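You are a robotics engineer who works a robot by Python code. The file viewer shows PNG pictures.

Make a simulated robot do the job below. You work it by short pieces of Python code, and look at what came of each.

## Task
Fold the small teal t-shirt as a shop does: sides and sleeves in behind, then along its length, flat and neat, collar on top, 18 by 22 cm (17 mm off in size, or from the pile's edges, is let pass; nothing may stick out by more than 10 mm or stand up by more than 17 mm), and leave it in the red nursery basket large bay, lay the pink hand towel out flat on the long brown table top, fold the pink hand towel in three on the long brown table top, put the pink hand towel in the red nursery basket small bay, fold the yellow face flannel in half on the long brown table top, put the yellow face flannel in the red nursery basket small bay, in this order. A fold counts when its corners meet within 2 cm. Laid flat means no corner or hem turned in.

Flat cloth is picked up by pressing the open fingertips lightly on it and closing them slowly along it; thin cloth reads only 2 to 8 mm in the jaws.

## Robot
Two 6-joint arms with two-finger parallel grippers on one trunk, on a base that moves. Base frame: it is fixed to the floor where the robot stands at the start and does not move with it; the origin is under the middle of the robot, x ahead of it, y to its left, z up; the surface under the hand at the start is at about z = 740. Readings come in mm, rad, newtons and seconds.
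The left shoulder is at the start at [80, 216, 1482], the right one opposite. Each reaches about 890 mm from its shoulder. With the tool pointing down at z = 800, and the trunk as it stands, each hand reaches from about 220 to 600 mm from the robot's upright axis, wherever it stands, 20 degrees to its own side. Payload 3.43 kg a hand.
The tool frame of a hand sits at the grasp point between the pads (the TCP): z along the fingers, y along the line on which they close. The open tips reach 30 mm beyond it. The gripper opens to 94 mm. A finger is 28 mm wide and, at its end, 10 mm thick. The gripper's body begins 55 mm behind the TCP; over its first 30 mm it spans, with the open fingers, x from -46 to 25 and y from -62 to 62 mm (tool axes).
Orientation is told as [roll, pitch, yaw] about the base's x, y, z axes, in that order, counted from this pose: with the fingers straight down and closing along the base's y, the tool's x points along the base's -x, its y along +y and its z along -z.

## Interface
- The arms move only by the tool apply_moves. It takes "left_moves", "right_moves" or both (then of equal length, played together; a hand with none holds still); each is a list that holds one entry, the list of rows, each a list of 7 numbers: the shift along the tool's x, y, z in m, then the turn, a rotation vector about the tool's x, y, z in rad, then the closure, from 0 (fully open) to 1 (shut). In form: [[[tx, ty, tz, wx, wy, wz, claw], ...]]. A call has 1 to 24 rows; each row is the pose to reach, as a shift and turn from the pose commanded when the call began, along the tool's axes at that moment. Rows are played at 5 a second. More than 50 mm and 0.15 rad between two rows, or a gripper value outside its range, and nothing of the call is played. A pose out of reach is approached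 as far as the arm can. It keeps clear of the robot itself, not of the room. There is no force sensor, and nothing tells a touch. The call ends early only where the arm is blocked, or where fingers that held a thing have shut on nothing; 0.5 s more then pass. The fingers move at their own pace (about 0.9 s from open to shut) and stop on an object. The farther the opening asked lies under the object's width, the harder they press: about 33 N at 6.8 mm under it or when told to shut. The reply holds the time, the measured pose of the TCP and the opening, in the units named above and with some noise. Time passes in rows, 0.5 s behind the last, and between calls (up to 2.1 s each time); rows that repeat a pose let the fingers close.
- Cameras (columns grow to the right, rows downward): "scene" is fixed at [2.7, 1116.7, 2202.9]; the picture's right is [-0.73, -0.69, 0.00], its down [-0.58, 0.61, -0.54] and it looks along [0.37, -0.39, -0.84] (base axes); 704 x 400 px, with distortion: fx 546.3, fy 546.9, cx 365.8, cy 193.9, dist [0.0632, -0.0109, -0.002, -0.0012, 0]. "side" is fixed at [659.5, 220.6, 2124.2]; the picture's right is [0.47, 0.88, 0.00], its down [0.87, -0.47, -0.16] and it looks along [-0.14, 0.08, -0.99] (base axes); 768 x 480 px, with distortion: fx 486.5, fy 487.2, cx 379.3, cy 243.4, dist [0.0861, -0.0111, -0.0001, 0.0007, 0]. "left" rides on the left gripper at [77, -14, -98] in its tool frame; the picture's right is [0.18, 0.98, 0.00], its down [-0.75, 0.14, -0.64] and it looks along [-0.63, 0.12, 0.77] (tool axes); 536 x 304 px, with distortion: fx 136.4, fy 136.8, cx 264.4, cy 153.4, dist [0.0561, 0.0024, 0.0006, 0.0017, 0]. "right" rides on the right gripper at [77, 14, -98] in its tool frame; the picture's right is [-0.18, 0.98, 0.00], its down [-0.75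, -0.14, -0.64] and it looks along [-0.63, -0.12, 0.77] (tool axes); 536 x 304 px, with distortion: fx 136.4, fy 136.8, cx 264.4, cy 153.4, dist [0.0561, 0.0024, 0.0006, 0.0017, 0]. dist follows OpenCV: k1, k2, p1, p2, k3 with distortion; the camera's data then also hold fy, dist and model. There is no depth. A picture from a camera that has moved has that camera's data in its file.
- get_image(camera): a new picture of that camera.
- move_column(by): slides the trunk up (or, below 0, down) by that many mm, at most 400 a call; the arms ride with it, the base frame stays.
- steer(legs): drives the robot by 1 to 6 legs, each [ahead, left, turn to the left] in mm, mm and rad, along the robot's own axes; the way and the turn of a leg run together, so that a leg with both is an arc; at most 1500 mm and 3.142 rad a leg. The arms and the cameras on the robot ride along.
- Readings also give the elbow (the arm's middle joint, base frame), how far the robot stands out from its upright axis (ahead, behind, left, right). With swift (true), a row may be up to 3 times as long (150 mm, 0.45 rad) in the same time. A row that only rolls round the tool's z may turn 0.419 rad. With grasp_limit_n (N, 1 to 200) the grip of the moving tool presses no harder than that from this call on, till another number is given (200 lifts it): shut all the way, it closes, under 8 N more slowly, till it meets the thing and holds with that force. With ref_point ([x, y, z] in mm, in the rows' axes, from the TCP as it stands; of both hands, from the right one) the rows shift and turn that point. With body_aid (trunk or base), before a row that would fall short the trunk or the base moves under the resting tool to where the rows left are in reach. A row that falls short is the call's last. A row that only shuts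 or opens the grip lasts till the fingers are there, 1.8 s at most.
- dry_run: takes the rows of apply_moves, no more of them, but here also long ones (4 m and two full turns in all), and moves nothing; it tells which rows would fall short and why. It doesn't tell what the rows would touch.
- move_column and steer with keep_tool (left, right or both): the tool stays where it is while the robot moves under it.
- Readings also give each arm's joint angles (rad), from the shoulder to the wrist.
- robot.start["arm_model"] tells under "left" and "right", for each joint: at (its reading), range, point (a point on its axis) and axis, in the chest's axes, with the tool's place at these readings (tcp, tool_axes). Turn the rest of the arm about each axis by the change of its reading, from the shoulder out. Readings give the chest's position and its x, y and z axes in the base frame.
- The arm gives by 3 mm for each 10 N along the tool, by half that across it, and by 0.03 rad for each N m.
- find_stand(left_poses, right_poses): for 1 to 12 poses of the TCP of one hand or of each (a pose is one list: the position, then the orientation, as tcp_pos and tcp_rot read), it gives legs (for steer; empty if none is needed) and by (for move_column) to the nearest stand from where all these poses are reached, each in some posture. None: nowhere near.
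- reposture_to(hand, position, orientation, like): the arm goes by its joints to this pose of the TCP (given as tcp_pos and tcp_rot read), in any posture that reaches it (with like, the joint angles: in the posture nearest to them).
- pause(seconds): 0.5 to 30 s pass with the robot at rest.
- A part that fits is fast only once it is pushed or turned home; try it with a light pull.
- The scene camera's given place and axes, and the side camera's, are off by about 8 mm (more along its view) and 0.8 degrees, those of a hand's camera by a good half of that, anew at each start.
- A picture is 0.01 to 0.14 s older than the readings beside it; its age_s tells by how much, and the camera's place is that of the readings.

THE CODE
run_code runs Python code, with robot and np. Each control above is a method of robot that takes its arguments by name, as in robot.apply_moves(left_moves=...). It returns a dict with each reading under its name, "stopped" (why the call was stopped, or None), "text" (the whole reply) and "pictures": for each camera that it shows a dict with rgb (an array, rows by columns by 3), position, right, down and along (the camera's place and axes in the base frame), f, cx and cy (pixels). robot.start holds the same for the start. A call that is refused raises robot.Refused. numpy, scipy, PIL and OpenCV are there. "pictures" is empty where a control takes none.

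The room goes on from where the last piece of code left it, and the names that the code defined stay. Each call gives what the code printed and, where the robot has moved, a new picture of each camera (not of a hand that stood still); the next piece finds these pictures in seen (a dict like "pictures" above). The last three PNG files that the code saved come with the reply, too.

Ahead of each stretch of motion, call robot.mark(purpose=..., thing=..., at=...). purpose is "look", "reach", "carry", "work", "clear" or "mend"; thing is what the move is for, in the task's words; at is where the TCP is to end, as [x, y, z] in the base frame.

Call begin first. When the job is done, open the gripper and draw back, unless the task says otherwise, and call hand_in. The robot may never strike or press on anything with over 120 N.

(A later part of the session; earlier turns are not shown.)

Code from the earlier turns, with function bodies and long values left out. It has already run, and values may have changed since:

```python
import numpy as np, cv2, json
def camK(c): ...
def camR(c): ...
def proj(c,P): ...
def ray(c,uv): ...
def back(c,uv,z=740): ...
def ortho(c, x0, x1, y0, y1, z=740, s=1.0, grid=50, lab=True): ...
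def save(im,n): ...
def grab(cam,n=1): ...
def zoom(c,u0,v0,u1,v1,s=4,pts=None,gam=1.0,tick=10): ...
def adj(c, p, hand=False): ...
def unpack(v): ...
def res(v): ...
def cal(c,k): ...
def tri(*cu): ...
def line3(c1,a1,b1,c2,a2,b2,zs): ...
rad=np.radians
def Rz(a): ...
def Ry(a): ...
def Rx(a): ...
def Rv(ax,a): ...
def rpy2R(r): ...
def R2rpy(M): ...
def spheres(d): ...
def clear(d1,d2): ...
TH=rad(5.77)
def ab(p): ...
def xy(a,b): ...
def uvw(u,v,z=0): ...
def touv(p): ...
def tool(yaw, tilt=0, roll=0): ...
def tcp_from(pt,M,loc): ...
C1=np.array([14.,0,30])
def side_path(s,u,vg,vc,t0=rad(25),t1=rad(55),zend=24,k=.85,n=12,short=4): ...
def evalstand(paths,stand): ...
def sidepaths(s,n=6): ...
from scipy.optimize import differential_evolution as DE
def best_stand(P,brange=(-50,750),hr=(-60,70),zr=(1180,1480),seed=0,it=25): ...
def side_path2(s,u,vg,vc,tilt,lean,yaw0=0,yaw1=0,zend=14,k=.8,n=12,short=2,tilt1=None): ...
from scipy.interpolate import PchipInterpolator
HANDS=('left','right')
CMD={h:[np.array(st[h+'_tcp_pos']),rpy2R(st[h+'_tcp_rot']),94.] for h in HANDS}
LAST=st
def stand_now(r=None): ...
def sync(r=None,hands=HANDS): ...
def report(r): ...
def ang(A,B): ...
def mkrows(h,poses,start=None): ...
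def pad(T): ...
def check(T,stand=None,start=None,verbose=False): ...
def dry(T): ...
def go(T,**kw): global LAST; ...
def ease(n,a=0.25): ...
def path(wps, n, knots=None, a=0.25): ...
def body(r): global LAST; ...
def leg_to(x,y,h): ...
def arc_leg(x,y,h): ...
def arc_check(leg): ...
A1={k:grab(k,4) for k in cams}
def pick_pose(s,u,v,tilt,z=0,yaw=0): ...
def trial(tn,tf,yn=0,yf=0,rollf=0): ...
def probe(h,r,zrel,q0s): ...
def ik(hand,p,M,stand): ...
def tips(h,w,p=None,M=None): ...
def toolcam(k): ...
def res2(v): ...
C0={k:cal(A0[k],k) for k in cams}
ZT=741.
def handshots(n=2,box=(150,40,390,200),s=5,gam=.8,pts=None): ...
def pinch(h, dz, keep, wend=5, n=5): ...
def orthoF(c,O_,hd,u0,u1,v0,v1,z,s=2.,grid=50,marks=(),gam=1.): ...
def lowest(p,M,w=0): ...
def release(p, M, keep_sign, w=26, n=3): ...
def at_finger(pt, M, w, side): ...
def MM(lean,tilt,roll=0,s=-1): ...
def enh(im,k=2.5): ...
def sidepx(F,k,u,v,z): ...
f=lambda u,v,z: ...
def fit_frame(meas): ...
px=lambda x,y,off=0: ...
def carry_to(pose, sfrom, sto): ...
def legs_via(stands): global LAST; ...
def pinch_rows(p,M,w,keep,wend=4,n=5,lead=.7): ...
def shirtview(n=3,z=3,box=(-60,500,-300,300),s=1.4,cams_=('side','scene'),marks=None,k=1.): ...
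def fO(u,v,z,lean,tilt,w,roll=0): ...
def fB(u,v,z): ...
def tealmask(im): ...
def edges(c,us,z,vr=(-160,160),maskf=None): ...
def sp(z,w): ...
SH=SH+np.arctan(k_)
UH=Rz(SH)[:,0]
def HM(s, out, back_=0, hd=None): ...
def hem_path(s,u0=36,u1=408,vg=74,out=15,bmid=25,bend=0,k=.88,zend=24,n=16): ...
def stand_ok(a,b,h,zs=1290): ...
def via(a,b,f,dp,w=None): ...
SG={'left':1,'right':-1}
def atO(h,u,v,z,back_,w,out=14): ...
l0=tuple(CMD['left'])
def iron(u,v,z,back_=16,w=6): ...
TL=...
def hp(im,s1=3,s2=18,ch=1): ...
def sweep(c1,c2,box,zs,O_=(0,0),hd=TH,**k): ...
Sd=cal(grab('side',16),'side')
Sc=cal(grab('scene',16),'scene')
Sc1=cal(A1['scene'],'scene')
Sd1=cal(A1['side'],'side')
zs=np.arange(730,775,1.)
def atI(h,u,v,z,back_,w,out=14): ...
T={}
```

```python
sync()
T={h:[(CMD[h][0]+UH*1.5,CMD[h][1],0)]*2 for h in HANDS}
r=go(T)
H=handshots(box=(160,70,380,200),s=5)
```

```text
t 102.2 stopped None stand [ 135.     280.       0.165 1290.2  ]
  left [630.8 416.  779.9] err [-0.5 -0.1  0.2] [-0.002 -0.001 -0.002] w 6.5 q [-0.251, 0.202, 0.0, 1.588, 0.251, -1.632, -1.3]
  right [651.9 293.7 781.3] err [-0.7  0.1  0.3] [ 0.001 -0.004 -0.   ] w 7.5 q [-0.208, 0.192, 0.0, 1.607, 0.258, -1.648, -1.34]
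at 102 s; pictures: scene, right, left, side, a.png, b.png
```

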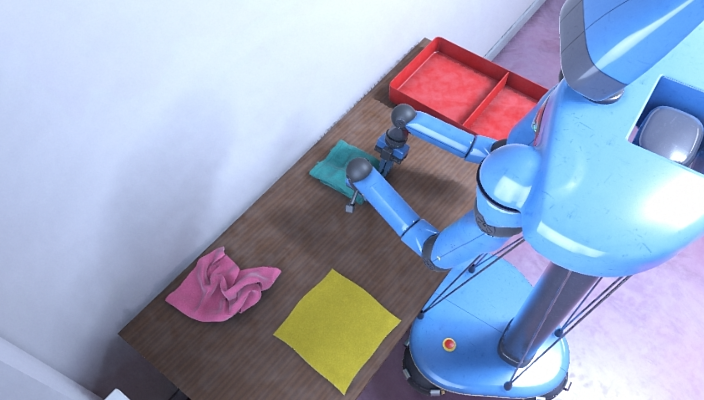

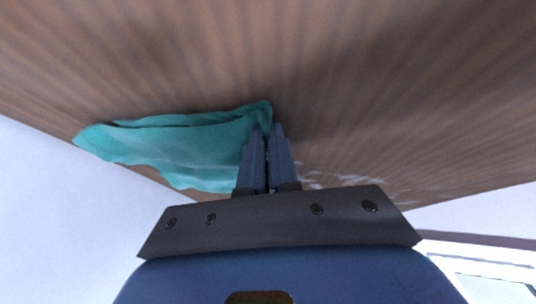

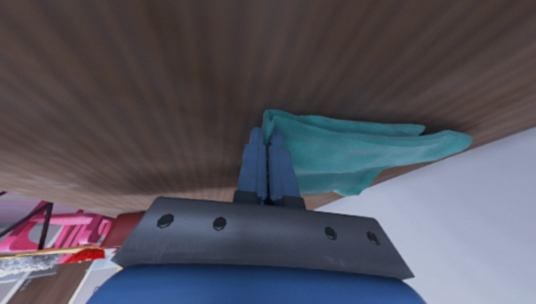

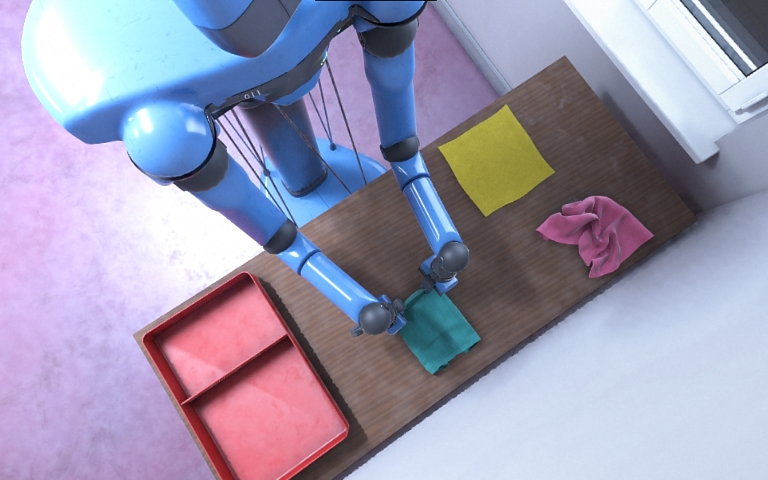

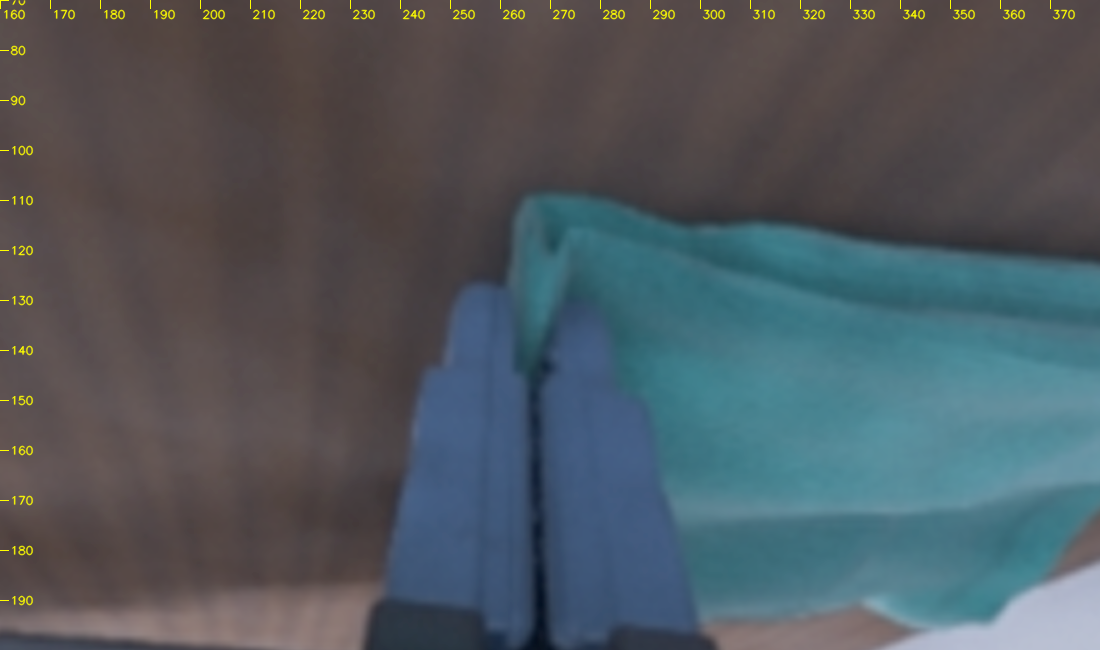

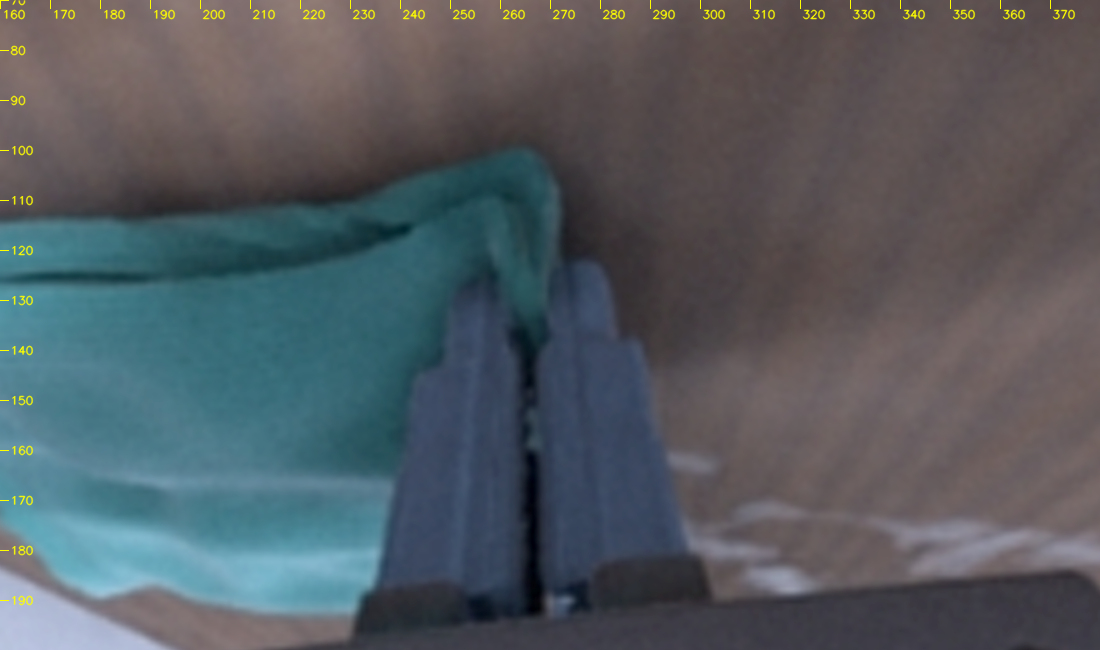

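```python
def grip_rel(hd,beta):
    G=np.mean([CMD[h][0]+CMD[h][1]@C1 for h in HANDS],0); B=Rz(hd)@Ry(-rad(beta))
    return G,{h:(B.T@(CMD[h][0]-G),B.T@CMD[h][1]) for h in HANDS}
G0,REL=grip_rel(SH,5); print(touv(G0),G0[2]-ZT)
def both(G,hd,beta,w=0):
    B=Rz(hd)@Ry(-rad(beta)); return {h:(np.asarray(G)+B@REL[h][0],B@REL[h][1],w) for h in HANDS}
def seq(L): return {h:[x[h] for x in L] for h in HANDS}
ZB=745.5
def abz(a,b,z): return np.r_[xy(a,b),z]
def leg_ok(a,b,h):
    o=999
    for L in((353,-368),(420,-368),(353,1067),(420,1067)):
        d=np.array(L)-[a,b]; th=np.arctan2(d[1],d[0])-(h-TH); o=min(o,np.hypot(*d)-20-(300+30*np.cos(3*(th-rad(60)))))
    return o
lay=[(600,215,28),(625,175,26),(690,110,20),(750,55,10),(795,18,3),(820,25,18)]
PL=seq([both(abz(a,-201,ZB+z),TH,be) for a,z,be in lay]); PL={h:[x[:2] for x in PL[h]] for h in PL}
def best_stand(P,brange=(-50,750),hr=(-60,70),zr=(1180,1480),seed=0,it=25,ar=(40,175)):
    def cost(v):
        a,b,hd,zs=v; stand=(*xy(a,b),rad(hd),zs)
        mg,cl=evalstand(P,stand)
        return -min(mg*300,cl+15,(stand_ok(a,b,rad(hd),zs)-25)*3+30,leg_ok(a,b,rad(hd)))
    r=DE(cost,[ar,brange,hr,zr],seed=seed,maxiter=it,popsize=8,tol=0.01,polish=False)
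    a,b,hd,zs=r.x
    return round(-r.fun,1),r.x.round(),np.round(evalstand(P,(*xy(a,b),rad(hd),zs)),2),round(stand_ok(a,b,rad(hd),zs)),round(leg_ok(a,b,rad(hd)))
print(best_stand(PL,brange=(-200,50),hr=(-40,15),zr=(1220,1420),it=30))
for a,b,hd,zs in((140,-70,-10,1310),(135,-75,-15,1310),(145,-60,-8,1300)):
    print(a,b,hd,zs,round(stand_ok(a,b,rad(hd),zs)),round(leg_ok(a,b,rad(hd))))
    check({h:[x+(0,) for x in PL[h]] for h in PL},stand=(*xy(a,b),rad(hd),zs),verbose=True)
```

```text
[265.003   1.521] 6.777863450850418
(np.float64(30.6), array([ 163.,  -40.,   -1., 1327.]), array([ 0.1, 45.5]), 26, 31)
140 -70 -10 1310 41 33
0 [-0.46  0.05  2.37 -0.1  -1.86 -0.96] 0.14 [-0.21  0.15  2.24  0.33 -1.9  -1.52] 0.11 46
1 [-0.4   0.04  2.23 -0.05 -1.75 -0.99] 0.26 [-0.22  0.16  2.08  0.31 -1.79 -1.56] 0.21 46
2 [-0.26  0.15  1.9   0.07 -1.61 -1.07] 0.4 [-0.23  0.32  1.67  0.3  -1.65 -1.6 ] 0.36 46
3 [-0.15  0.35  1.47  0.18 -1.55 -1.15] 0.46 [-0.24  0.59  1.09  0.29 -1.52 -1.63] 0.37 46
4 [-0.1   0.57  1.02  0.24 -1.44 -1.22] 0.3 [-0.24  1.    0.23  0.3  -1.19 -1.72] -0.16 46
5 [-0.12  0.46  1.19  0.15 -1.25 -1.24] 0.47 [-0.24  0.8   0.59  0.33 -1.1  -1.76] 0.02 46
rows 6 margin {'left': 0.14, 'right': -0.16} clear 46 step 540.7 0.407
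135 -75 -15 1310 40 41
0 [-0.36  0.    2.42 -0.09 -1.87 -0.98] 0.14 [-0.32  0.21  2.16  0.31 -1.87 -1.52] 0.14 46
1 [-0.29 -0.01  2.29 -0.03 -1.75 -1.01] 0.25 [-0.32  0.22  2.    0.3  -1.77 -1.55] 0.24 46
2 [-0.14  0.1   1.96  0.08 -1.63 -1.09] 0.38 [-0.33  0.38  1.57  0.29 -1.61 -1.59] 0.4 46
3 [-0.04  0.31  1.54  0.19 -1.57 -1.17] 0.43 [-0.34  0.69  0.92  0.29 -1.44 -1.64] 0.22 46
4 [ 0.01  0.51  1.12  0.25 -1.48 -1.24] 0.4 [-0.34  1.01  0.23  0.3  -1.21 -1.71] -0.31 46
5 [-0.01  0.41  1.27  0.16 -1.29 -1.26] 0.56 [-0.34  0.98  0.23  0.36 -0.94 -1.82] -0.12 46
rows 6 margin {'left': 0.14, 'right': -0.31} clear 46 step 540.7 0.407
145 -60 -8 1300 40 34
0 [-0.53  0.1   2.35 -0.12 -1.9  -0.94] 0.11 [-0.14  0.14  2.29  0.35 -1.95 -1.53] 0.06 46
1 [-0.46  0.08  2.22 -0.06 -1.78 -0.96] 0.23 [-0.15  0.15  2.14  0.33 -1.84 -1.57] 0.17 46
2 [-0.32  0.18  1.89  0.06 -1.63 -1.04] 0.38 [-0.17  0.29  1.74  0.31 -1.69 -1.61] 0.31 46
3 [-0.21  0.38  1.46  0.18 -1.56 -1.12] 0.45 [-0.18  0.55  1.19  0.29 -1.58 -1.63] 0.43 46
4 [-0.16  0.59  1.01  0.24 -1.45 -1.2 ] 0.3 [-0.19  1.    0.23  0.3  -1.2  -1.74] -0.06 46
5 [-0.18  0.48  1.18  0.14 -1.27 -1.21] 0.46 [-0.19  0.71  0.79  0.32 -1.21 -1.74] 0.13 46
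rows 6 margin {'left': 0.11, 'right': -0.06} clear 46 step 540.7 0.407
at 102 s; pictures: none, as the robot has not moved
```

```python
S4=(*xy(158,-36),rad(-1),1315.)
print(np.round(evalstand(PL,S4),2),stand_ok(158,-36,rad(-1),1315),leg_ok(158,-36,rad(-1)))
start4=both(abz(615,-201,ZB+222),TH,29)
robot.mark(purpose='carry',thing='small teal t-shirt',at=[float(v) for v in both(abz(795,-201,ZB+18),TH,3)['left'][0]])
body(robot.move_column(by=125))
now=stand_now()
G1,REL1=grip_rel(SH,5)
tgt={h:carry_to(start4[h],S4,now) for h in HANDS}
Gt=np.mean([tgt[h][0]+tgt[h][1]@C1 for h in HANDS],0); hdt=TH+now[2]-S4[2]; print(touv(Gt),Gt[2]-ZT,np.degrees(hdt))
def gpath(wps,n,a=.3):
    V=np.array([np.r_[w[0],w[1],w[2]] for w in wps],float); d=np.linalg.norm(np.diff(V[:,:3],axis=0),axis=1); kn=np.r_[0,np.cumsum(d)]/d.sum()
    f=PchipInterpolator(kn,V); return seq([both(x[:3],x[3],x[4]) for x in f(ease(n,a))])
T=gpath([(G1,SH,5),(G1+UH*8+[0,0,85],SH,17),(Gt,hdt,29)],16)
check(T); dry(T)
```

```text
[ 0.06 45.5 ] 32.50425116603253 37.136612910862596
t 104.2 stopped None stand [ 136.1    280.1      0.165 1415.5  ]
  left [631.5 416.1 902.7] err [0. 0. 0.] [0. 0. 0.] w 6.3 q [-0.251, 0.202, 0.0, 1.581, 0.251, -1.627, -1.302]
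  right [652.6 293.1 903.9] err [0. 0. 0.] [0. 0. 0.] w 6.5 q [-0.206, 0.19, 0.0, 1.6, 0.257, -1.642, -1.342]
[134.1, 283.3, 0.167] [-747.0, 93.0]
[224.088 -99.073] 327.0 16.232322208025618
rows 16 margin {'left': 0.19, 'right': 0.07} clear 46 step 22.3 0.046
every row is in reach
at 104 s; pictures: scene, right, left, side
```

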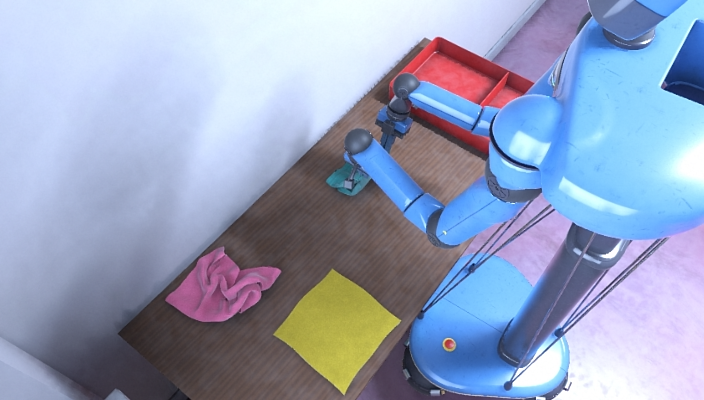

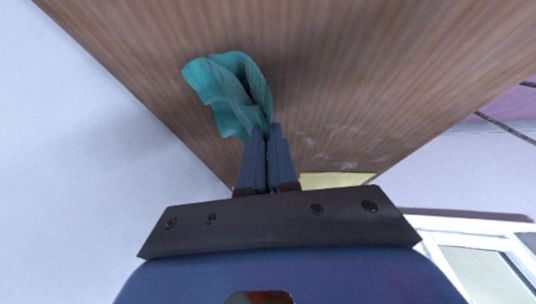

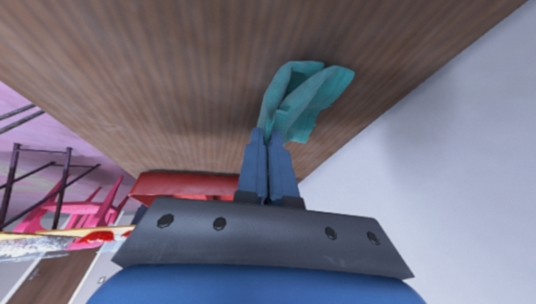

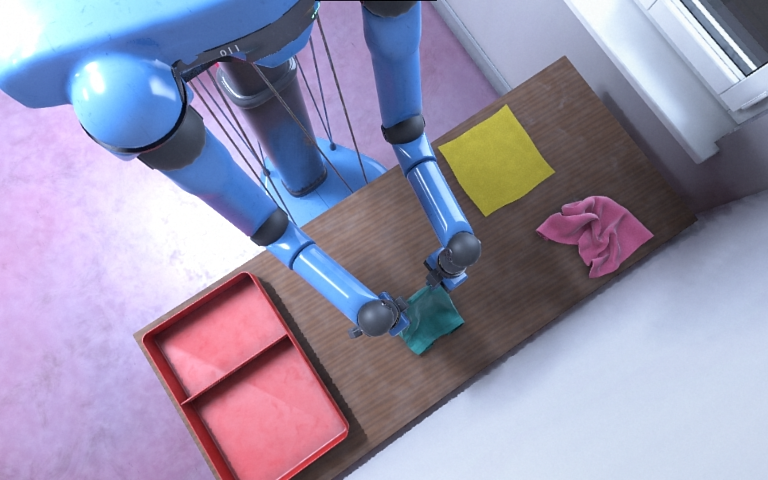

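```python
r=go(T)
H=handshots(box=(140,0,400,200),s=4.5)
F={k:cal(grab(k,3),k) for k in('side','scene')}
pc=proj(F['scene'],Gt-[0,0,100]); ps=proj(F['side'],Gt-[0,0,100])
save(np.hstack([zoom(F['scene'],pc[0]-70,pc[1]-70,pc[0]+70,pc[1]+70,5),zoom(F['side'],ps[0]-70,ps[1]-70,ps[0]+70,ps[1]+70,5)]),'c.png')
```

```text
t 108.1 stopped None stand [ 136.2    279.8      0.165 1415.5  ]
  left [ 589.3  304.5 1096.7] err [ 1.1 -0.1  0.9] [-0.001  0.005  0.001] w 6.1 q [-0.686, 0.185, 0.0, 2.194, -0.148, -1.824, -0.918]
  right [ 623.4  185.8 1097.4] err [0.2 0.5 0.1] [ 0.004  0.003 -0.001] w 6.5 q [0.087, 0.063, 0.0, 2.354, 0.408, -1.943, -1.607]
at 110 s; pictures: scene, right, left, side, a.png, b.png, c.png
```

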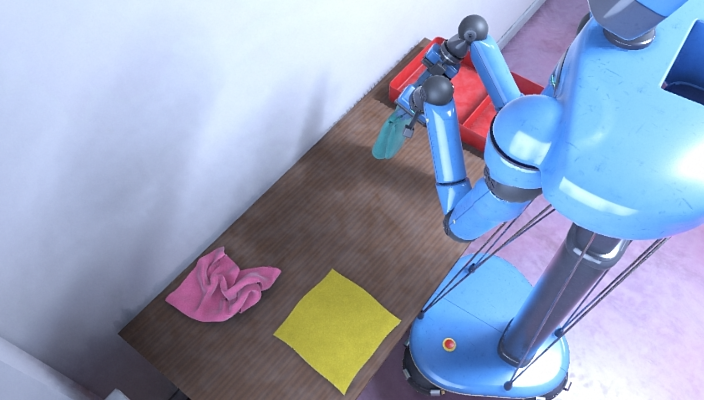

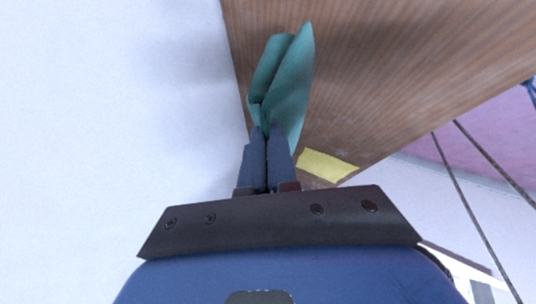

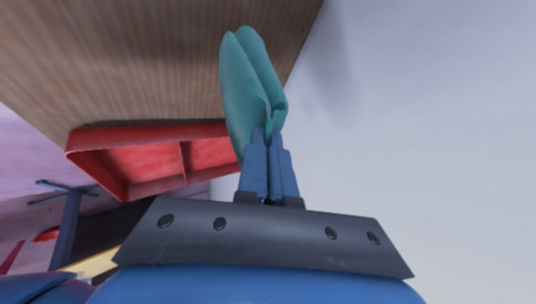

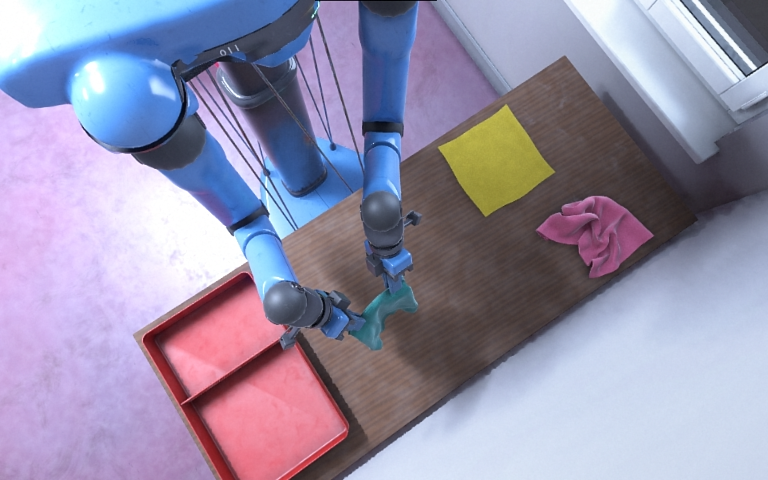

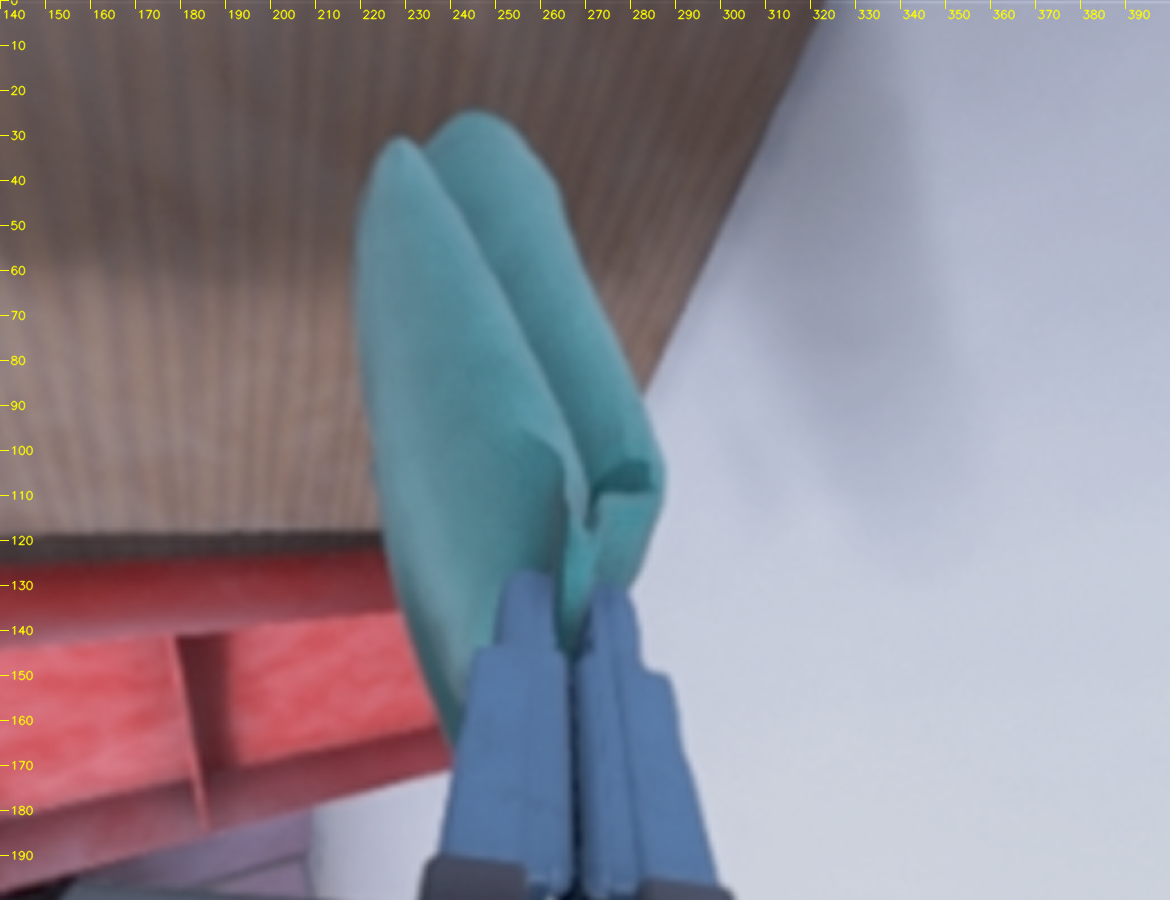

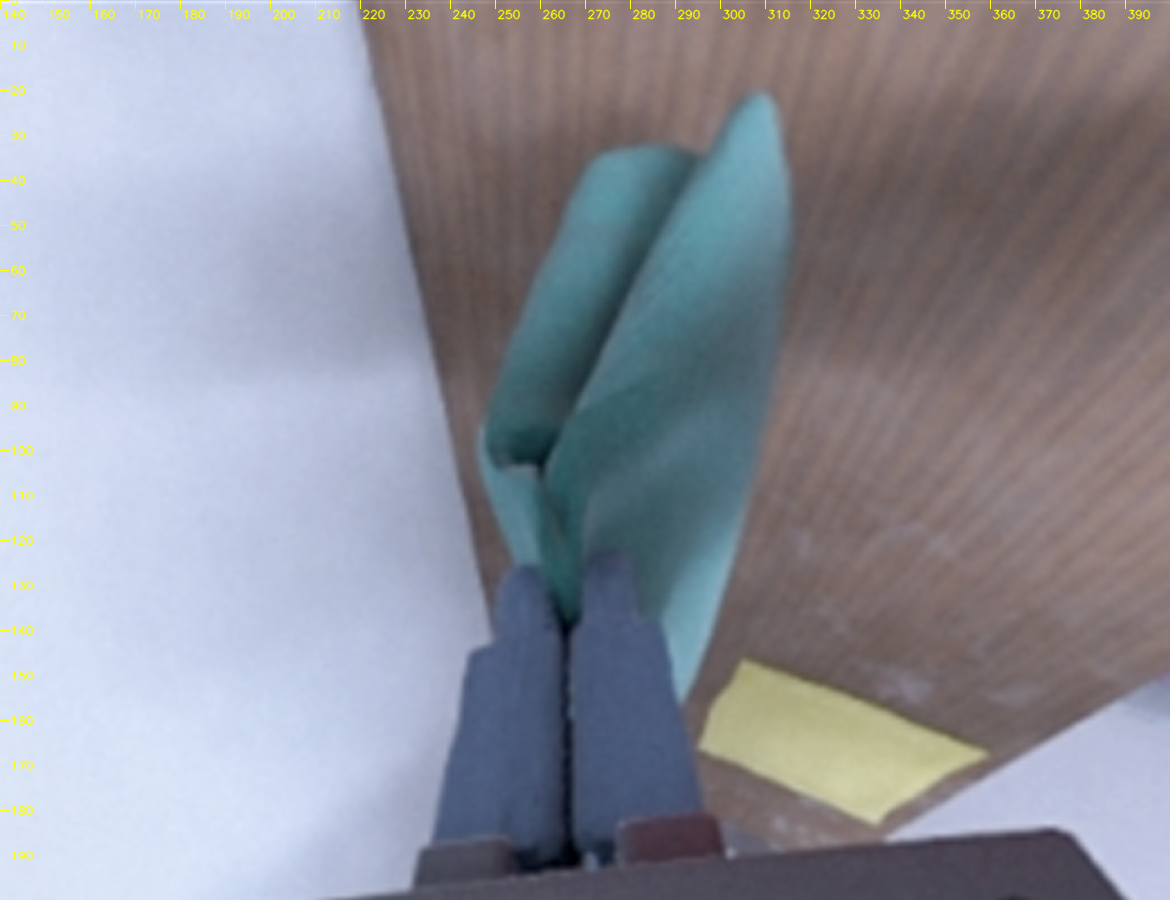

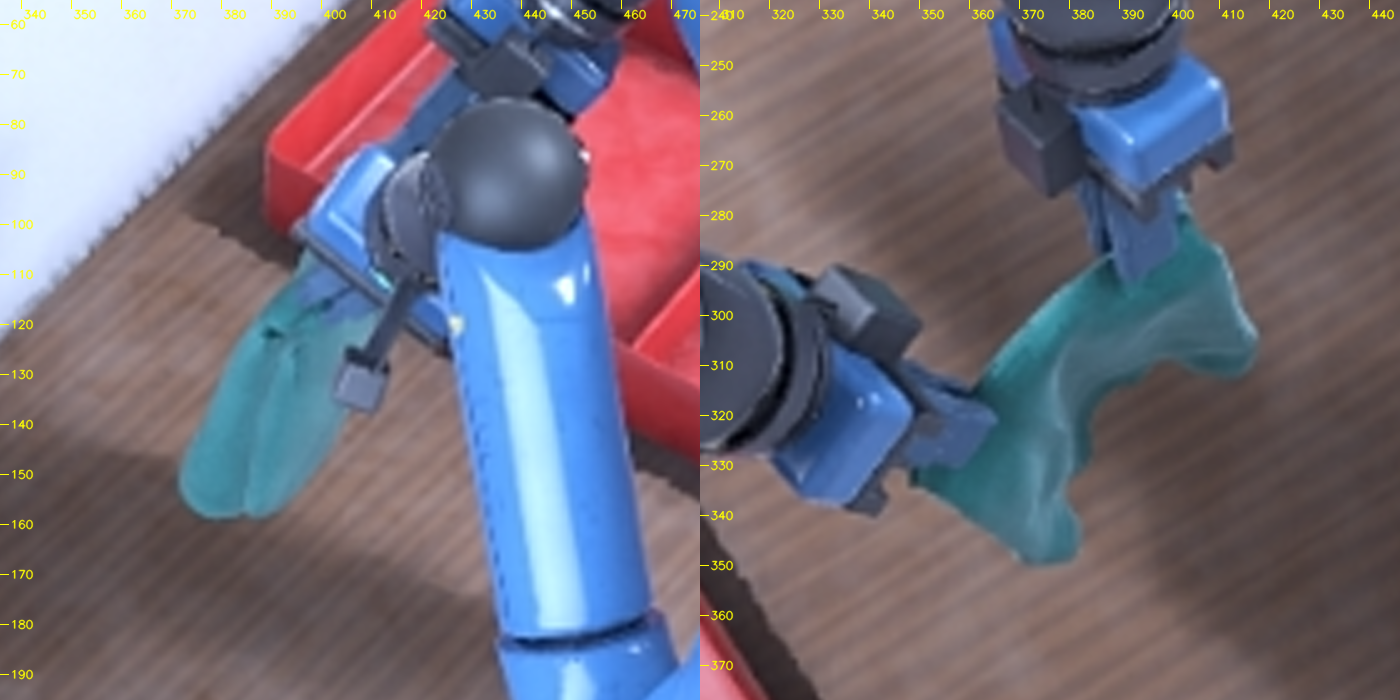

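```python
def relG(x): return (Rz(-hdt)@(np.asarray(x)-Gt)).round()
for nm,a,b in(('L shoulder',(228.5,30.5),(385,158)),('L hem',(245,24.5),(376,158))):
    x,e=tri((H['left'],a),(F['scene'],b)); print(nm,relG(x),e)
for nm,cam,a,b in(('L hem far','left',(258,33),(416,308)),('R hem far','right',(273,35),(377,349))):
    x,e=tri((H[cam],a),(F['side'],b)); print(nm,relG(x),e)
for cam,a,v in(('right',(309,20),-86),('right',(290,33),-86),('left',(228.5,30.5),86)):
    d=Rz(-hdt)@ray(H[cam],a)[0]; p=Rz(-hdt)@(H[cam]['position']-Gt)
    print(cam,a,[(p+d*(z-p[2])/d[2]).round().tolist() for z in(-160,-195)])
legs,trace=legs_via([S4]); print([round(leg_ok(*ab(np.array(t_[:2])),t_[2])) for t_ in trace[-6:]])
```

```text
L shoulder [  24.   81. -181.] [1.7, 1.7]
L hem [  53.   86. -191.] [0.6, 0.6]
L hem far [  73.   76. -189.] [2.9, 2.9]
R hem far [  75.  -69. -184.] [1.5, 1.5]
right (309, 20) [[10.0, -91.0, -160.0], [20.0, -81.0, -195.0]]
right (290, 33) [[36.0, -80.0, -160.0], [50.0, -68.0, -195.0]]
left (228.5, 30.5) [[16.0, 88.0, -160.0], [27.0, 77.0, -195.0]]
legs [[2.44, -301.15, -0.18]] cord clearance 29 a range 158.0 168.0
[99, 85, 73, 60, 48, 37]
at 110 s; pictures: none, as the robot has not moved
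```

```python
S4a=(*xy(15,-20),rad(-1),1415.)
legs,trace=legs_via([S4a]); now=stand_now()
for t_ in trace[::4]+trace[-1:]: print(ab(np.array(t_[:2])).round(),ab(carry_to((Gt,np.eye(3)),now,t_)[0]).round())
robot.mark(purpose='carry',thing='small teal t-shirt',at=[float(v) for v in both(abz(783,-201,ZB+20),TH,5)['left'][0]])
body(robot.steer(legs=legs))
def Gnow(): return np.mean([np.array(LAST[h+'_tcp_pos'])+rpy2R(LAST[h+'_tcp_rot'])@C1 for h in HANDS],0)
print(ab(Gnow()),Gnow()[2]-ZB)
```

```text
legs [[-141.14, -288.98, -0.18]] cord clearance 44 a range 15.0 157.0
[157. 250.] [636. 167.]
[131. 191.] [607.  90.]
[103. 133.] [574.  15.]
[73. 76.] [539. -59.]
[41. 21.] [ 502. -131.]
[ 15. -20.] [ 472. -185.]
t 112.9 stopped None stand [  15.9    -14.7     -0.017 1415.5  ]
  left [ 465.6  -72.1 1096.4] err [0. 0. 0.] [0. 0. 0.] w 6.1 q [-0.688, 0.18, 0.0, 2.196, -0.15, -1.82, -0.918]
  right [ 478.2 -195.5 1097.8] err [0. 0. 0.] [0. 0. 0.] w 6.3 q [0.087, 0.065, 0.0, 2.354, 0.408, -1.944, -1.607]
[18.2, -11.7, -0.019] [-747.0, 93.0]
[ 471.927 -180.445] 323.0016950538211
at 113 s; pictures: scene, right, left, side
```

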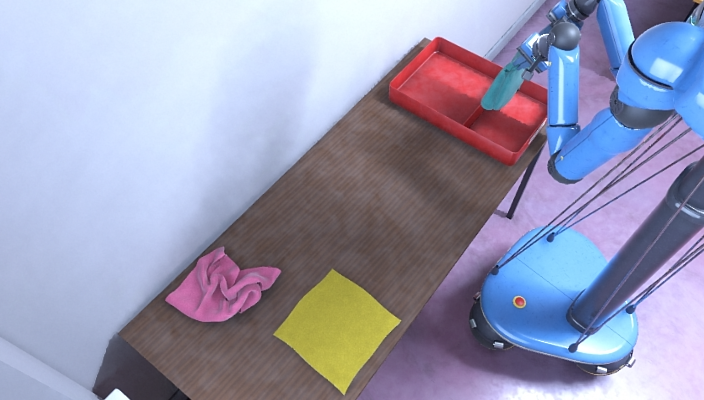

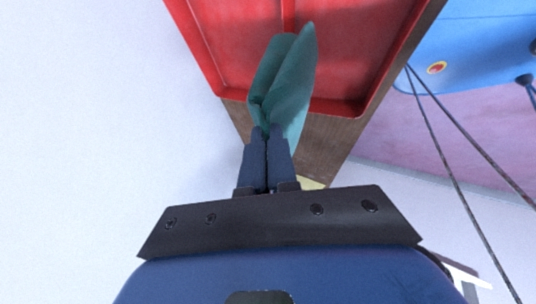

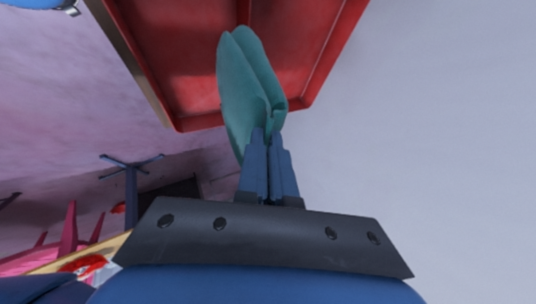

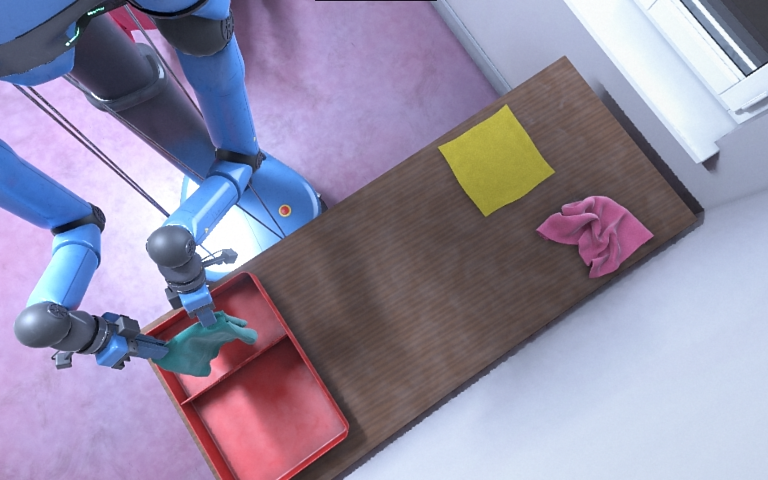

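```python
body(robot.move_column(by=-106))
c=cal(grab('left',1),'left'); save(zoom(c,140,0,400,200,3.5),'a.png')
legs,trace=legs_via([(*xy(157,-33),rad(-1),0)]); print([round(leg_ok(*ab(np.array(t_[:2])),t_[2])) for t_ in trace[-3:]])
body(robot.steer(legs=legs))
print(ab(Gnow()),Gnow()[2]-ZB)
H={k:cal(grab(k,2),k) for k in HANDS}
save(np.hstack([zoom(H[k],160,0,380,180,3.6) for k in HANDS]),'b.png')
def basketview(n=4,z=ZB+15,box=(530,890,-380,-20),s=2.3,k=1.2):
    F={k_:cal(grab(k_,n),k_) for k_ in('side','scene')}
    save(enh(np.hstack([orthoF(F[k_],(0,0),TH,*box,z,s=s) for k_ in F]),k),'c.png'); return F
F=basketview(box=(440,890,-380,-20),s=2)
```

```text
t 115.8 stopped None stand [  16.5    -13.4     -0.017 1309.6  ]
  left [465.8 -71.1 990.7] err [0. 0. 0.] [0. 0. 0.] w 6.1 q [-0.688, 0.182, 0.0, 2.196, -0.152, -1.82, -0.918]
  right [ 479.  -194.4  992.5] err [0. 0. 0.] [0. 0. 0.] w 6.3 q [0.087, 0.066, 0.0, 2.354, 0.408, -1.944, -1.607]
[18.3, -11.6, -0.019] [-641.0, 199.0]
legs [[143.06, -1.17, -0.0]] cord clearance 36 a range 22.0 157.0
[50, 45, 40]
t 118.5 stopped None stand [ 155.8    -16.1     -0.017 1309.6  ]
  left [605.6 -73.8 990.8] err [0. 0. 0.] [0. 0. 0.] w 6.1 q [-0.688, 0.18, 0.0, 2.196, -0.15, -1.819, -0.918]
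  right [ 618.5 -197.2  992.7] err [0. 0. 0.] [0. 0. 0.] w 6.3 q [0.087, 0.065, 0.0, 2.353, 0.408, -1.944, -1.607]
[157.9, -15.6, -0.015] [-641.0, 199.0]
[ 611.252 -196.255] 217.68808336822462
at 119 s; pictures: scene, right, left, side, a.png, b.png, c.png
```

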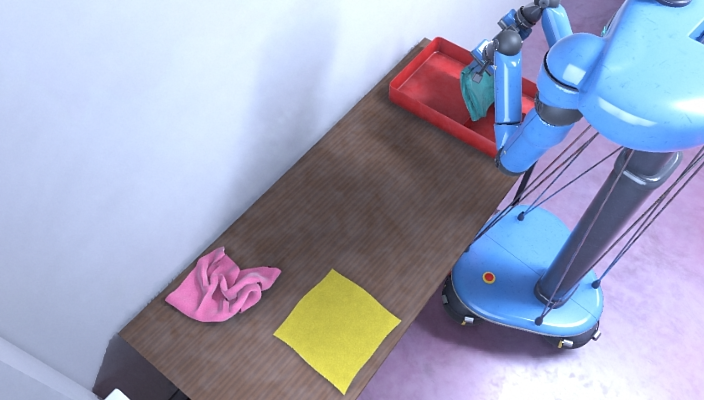

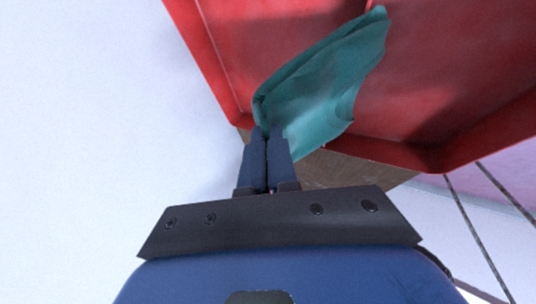

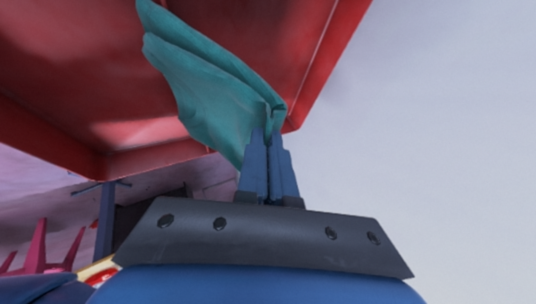

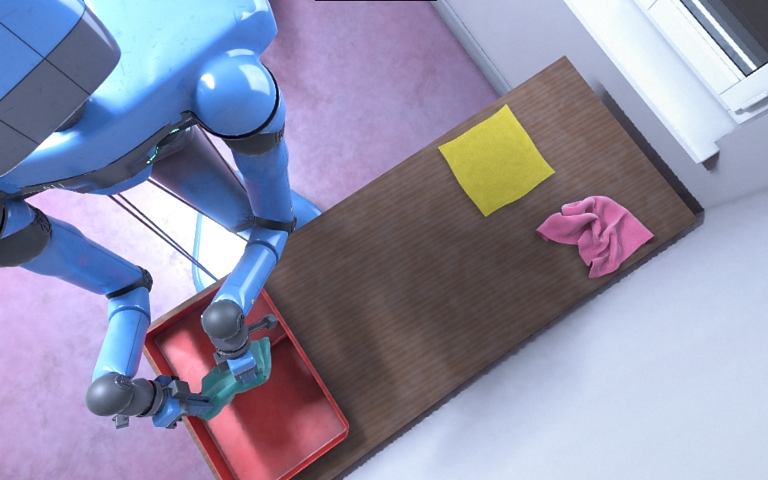

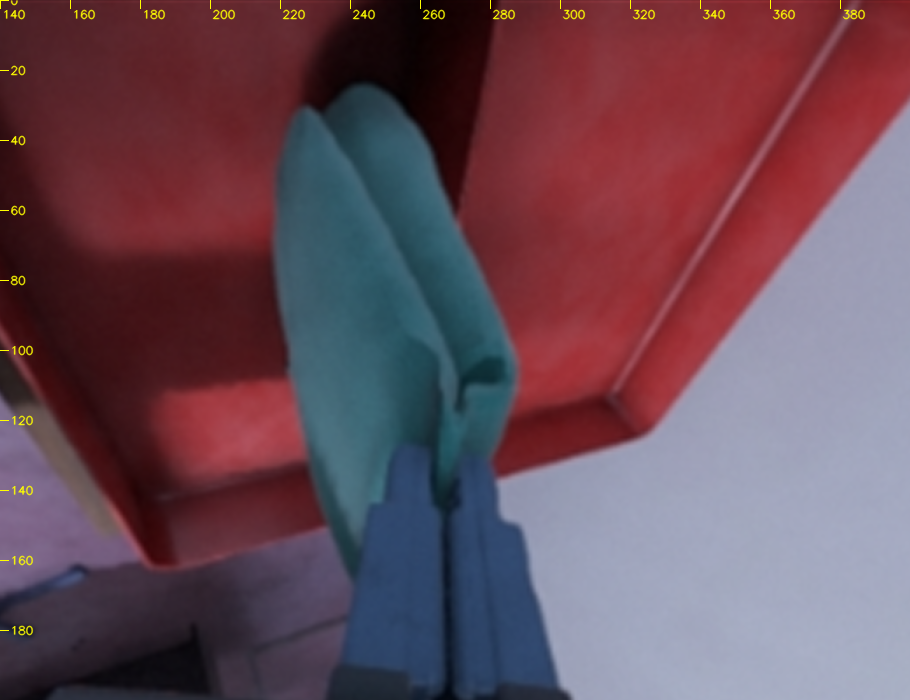

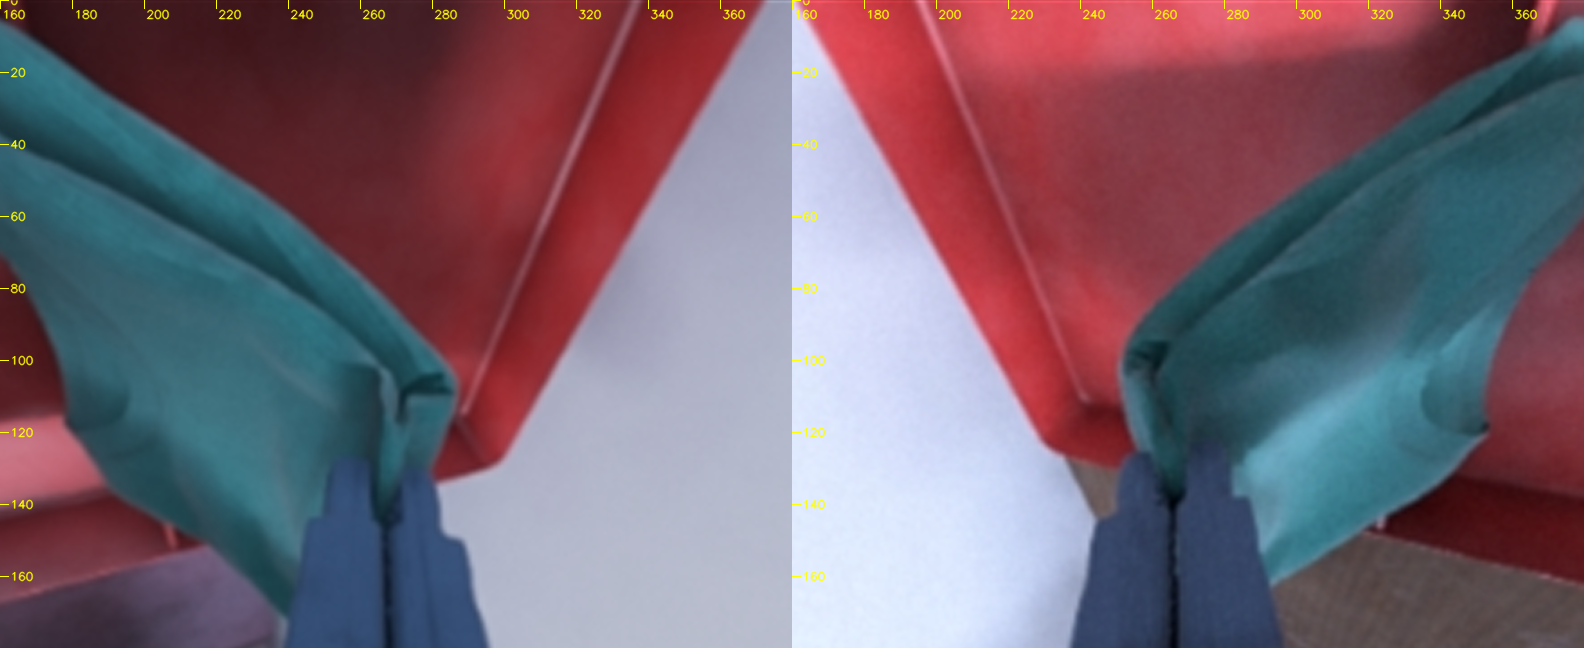

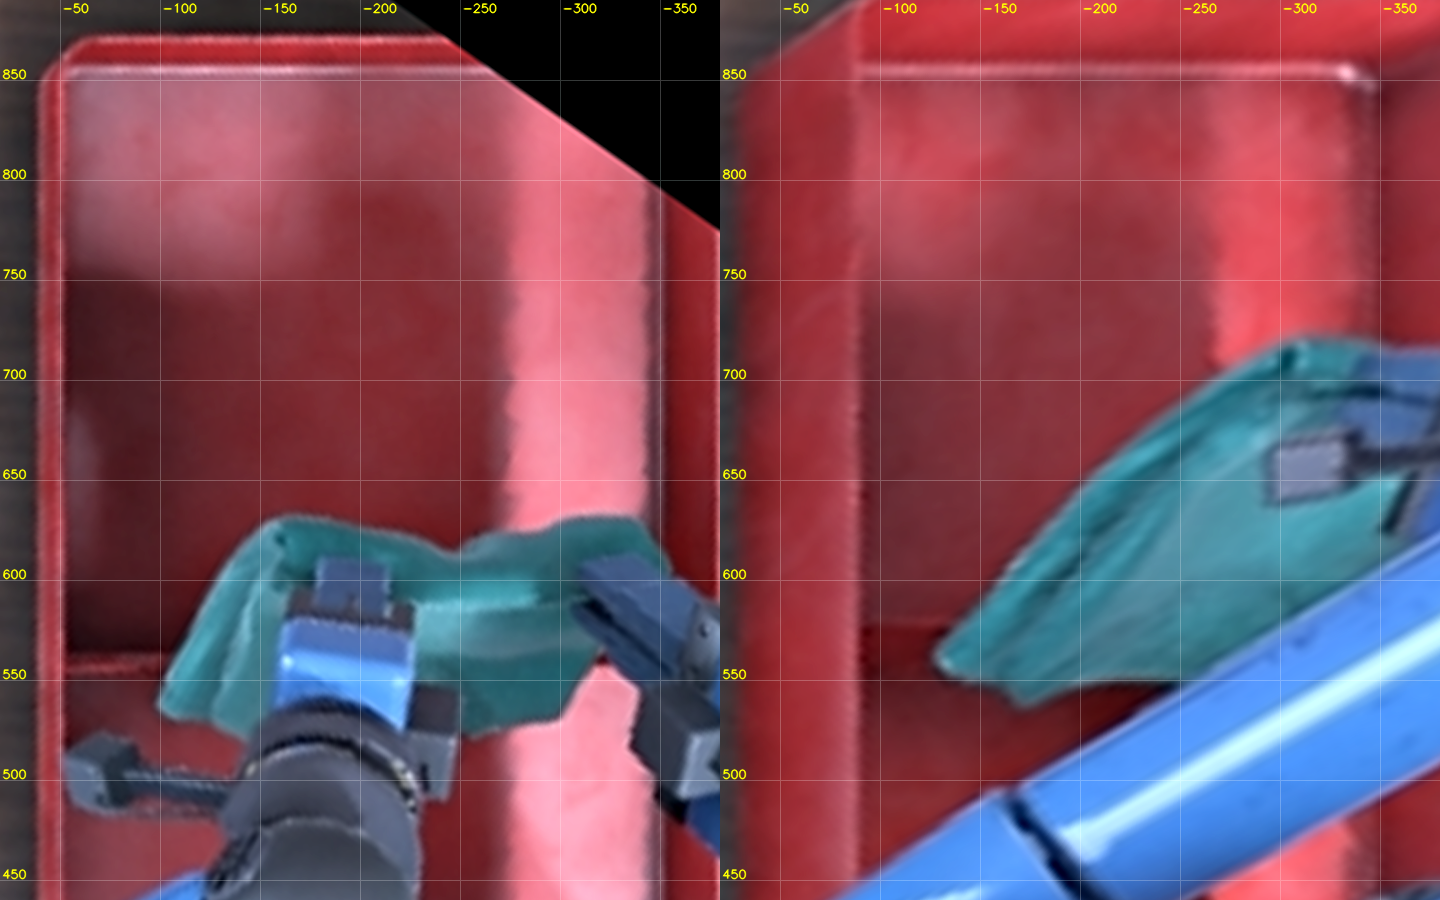

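```python
import inspect
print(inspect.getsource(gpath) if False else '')
print(Gnow(), ab(Gnow()))
T=gpath([(Gnow(),TH,29),(abz(665,-199,ZB+165),TH,25),(abz(705,-200,ZB+110),TH,19),(abz(740,-201,ZB+55),TH,12),(abz(783,-201,ZB+20),TH,8)],14)
for i in range(len(T['left'])):
    print(i,[ (np.round(ab(T[h][i][0]),0), round(T[h][i][0][2]), round(T[h][i][2],1)) for h in ('left','right')])
print(check(T))
print(dry(T))
handshots()
basketview(3,ZB+10)
```

```text
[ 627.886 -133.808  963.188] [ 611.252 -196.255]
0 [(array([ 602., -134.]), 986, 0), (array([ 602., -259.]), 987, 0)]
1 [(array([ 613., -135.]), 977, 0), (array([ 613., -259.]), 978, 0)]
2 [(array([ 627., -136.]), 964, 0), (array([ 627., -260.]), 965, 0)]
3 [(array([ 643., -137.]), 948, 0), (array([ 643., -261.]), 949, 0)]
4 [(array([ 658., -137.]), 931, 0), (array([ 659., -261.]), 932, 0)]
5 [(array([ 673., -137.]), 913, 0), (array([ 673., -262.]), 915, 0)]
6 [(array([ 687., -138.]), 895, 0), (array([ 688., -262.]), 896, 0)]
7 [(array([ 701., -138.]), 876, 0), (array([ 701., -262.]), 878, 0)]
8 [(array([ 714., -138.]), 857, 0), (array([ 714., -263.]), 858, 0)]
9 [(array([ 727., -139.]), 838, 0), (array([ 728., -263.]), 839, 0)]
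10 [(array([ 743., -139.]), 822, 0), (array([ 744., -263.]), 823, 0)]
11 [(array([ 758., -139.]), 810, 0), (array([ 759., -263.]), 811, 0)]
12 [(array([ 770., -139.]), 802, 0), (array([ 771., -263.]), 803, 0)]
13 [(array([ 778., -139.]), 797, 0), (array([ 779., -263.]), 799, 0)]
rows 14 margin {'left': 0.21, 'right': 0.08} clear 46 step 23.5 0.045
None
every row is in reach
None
at 119 s; pictures: scene, side, a.png, b.png, c.png
```

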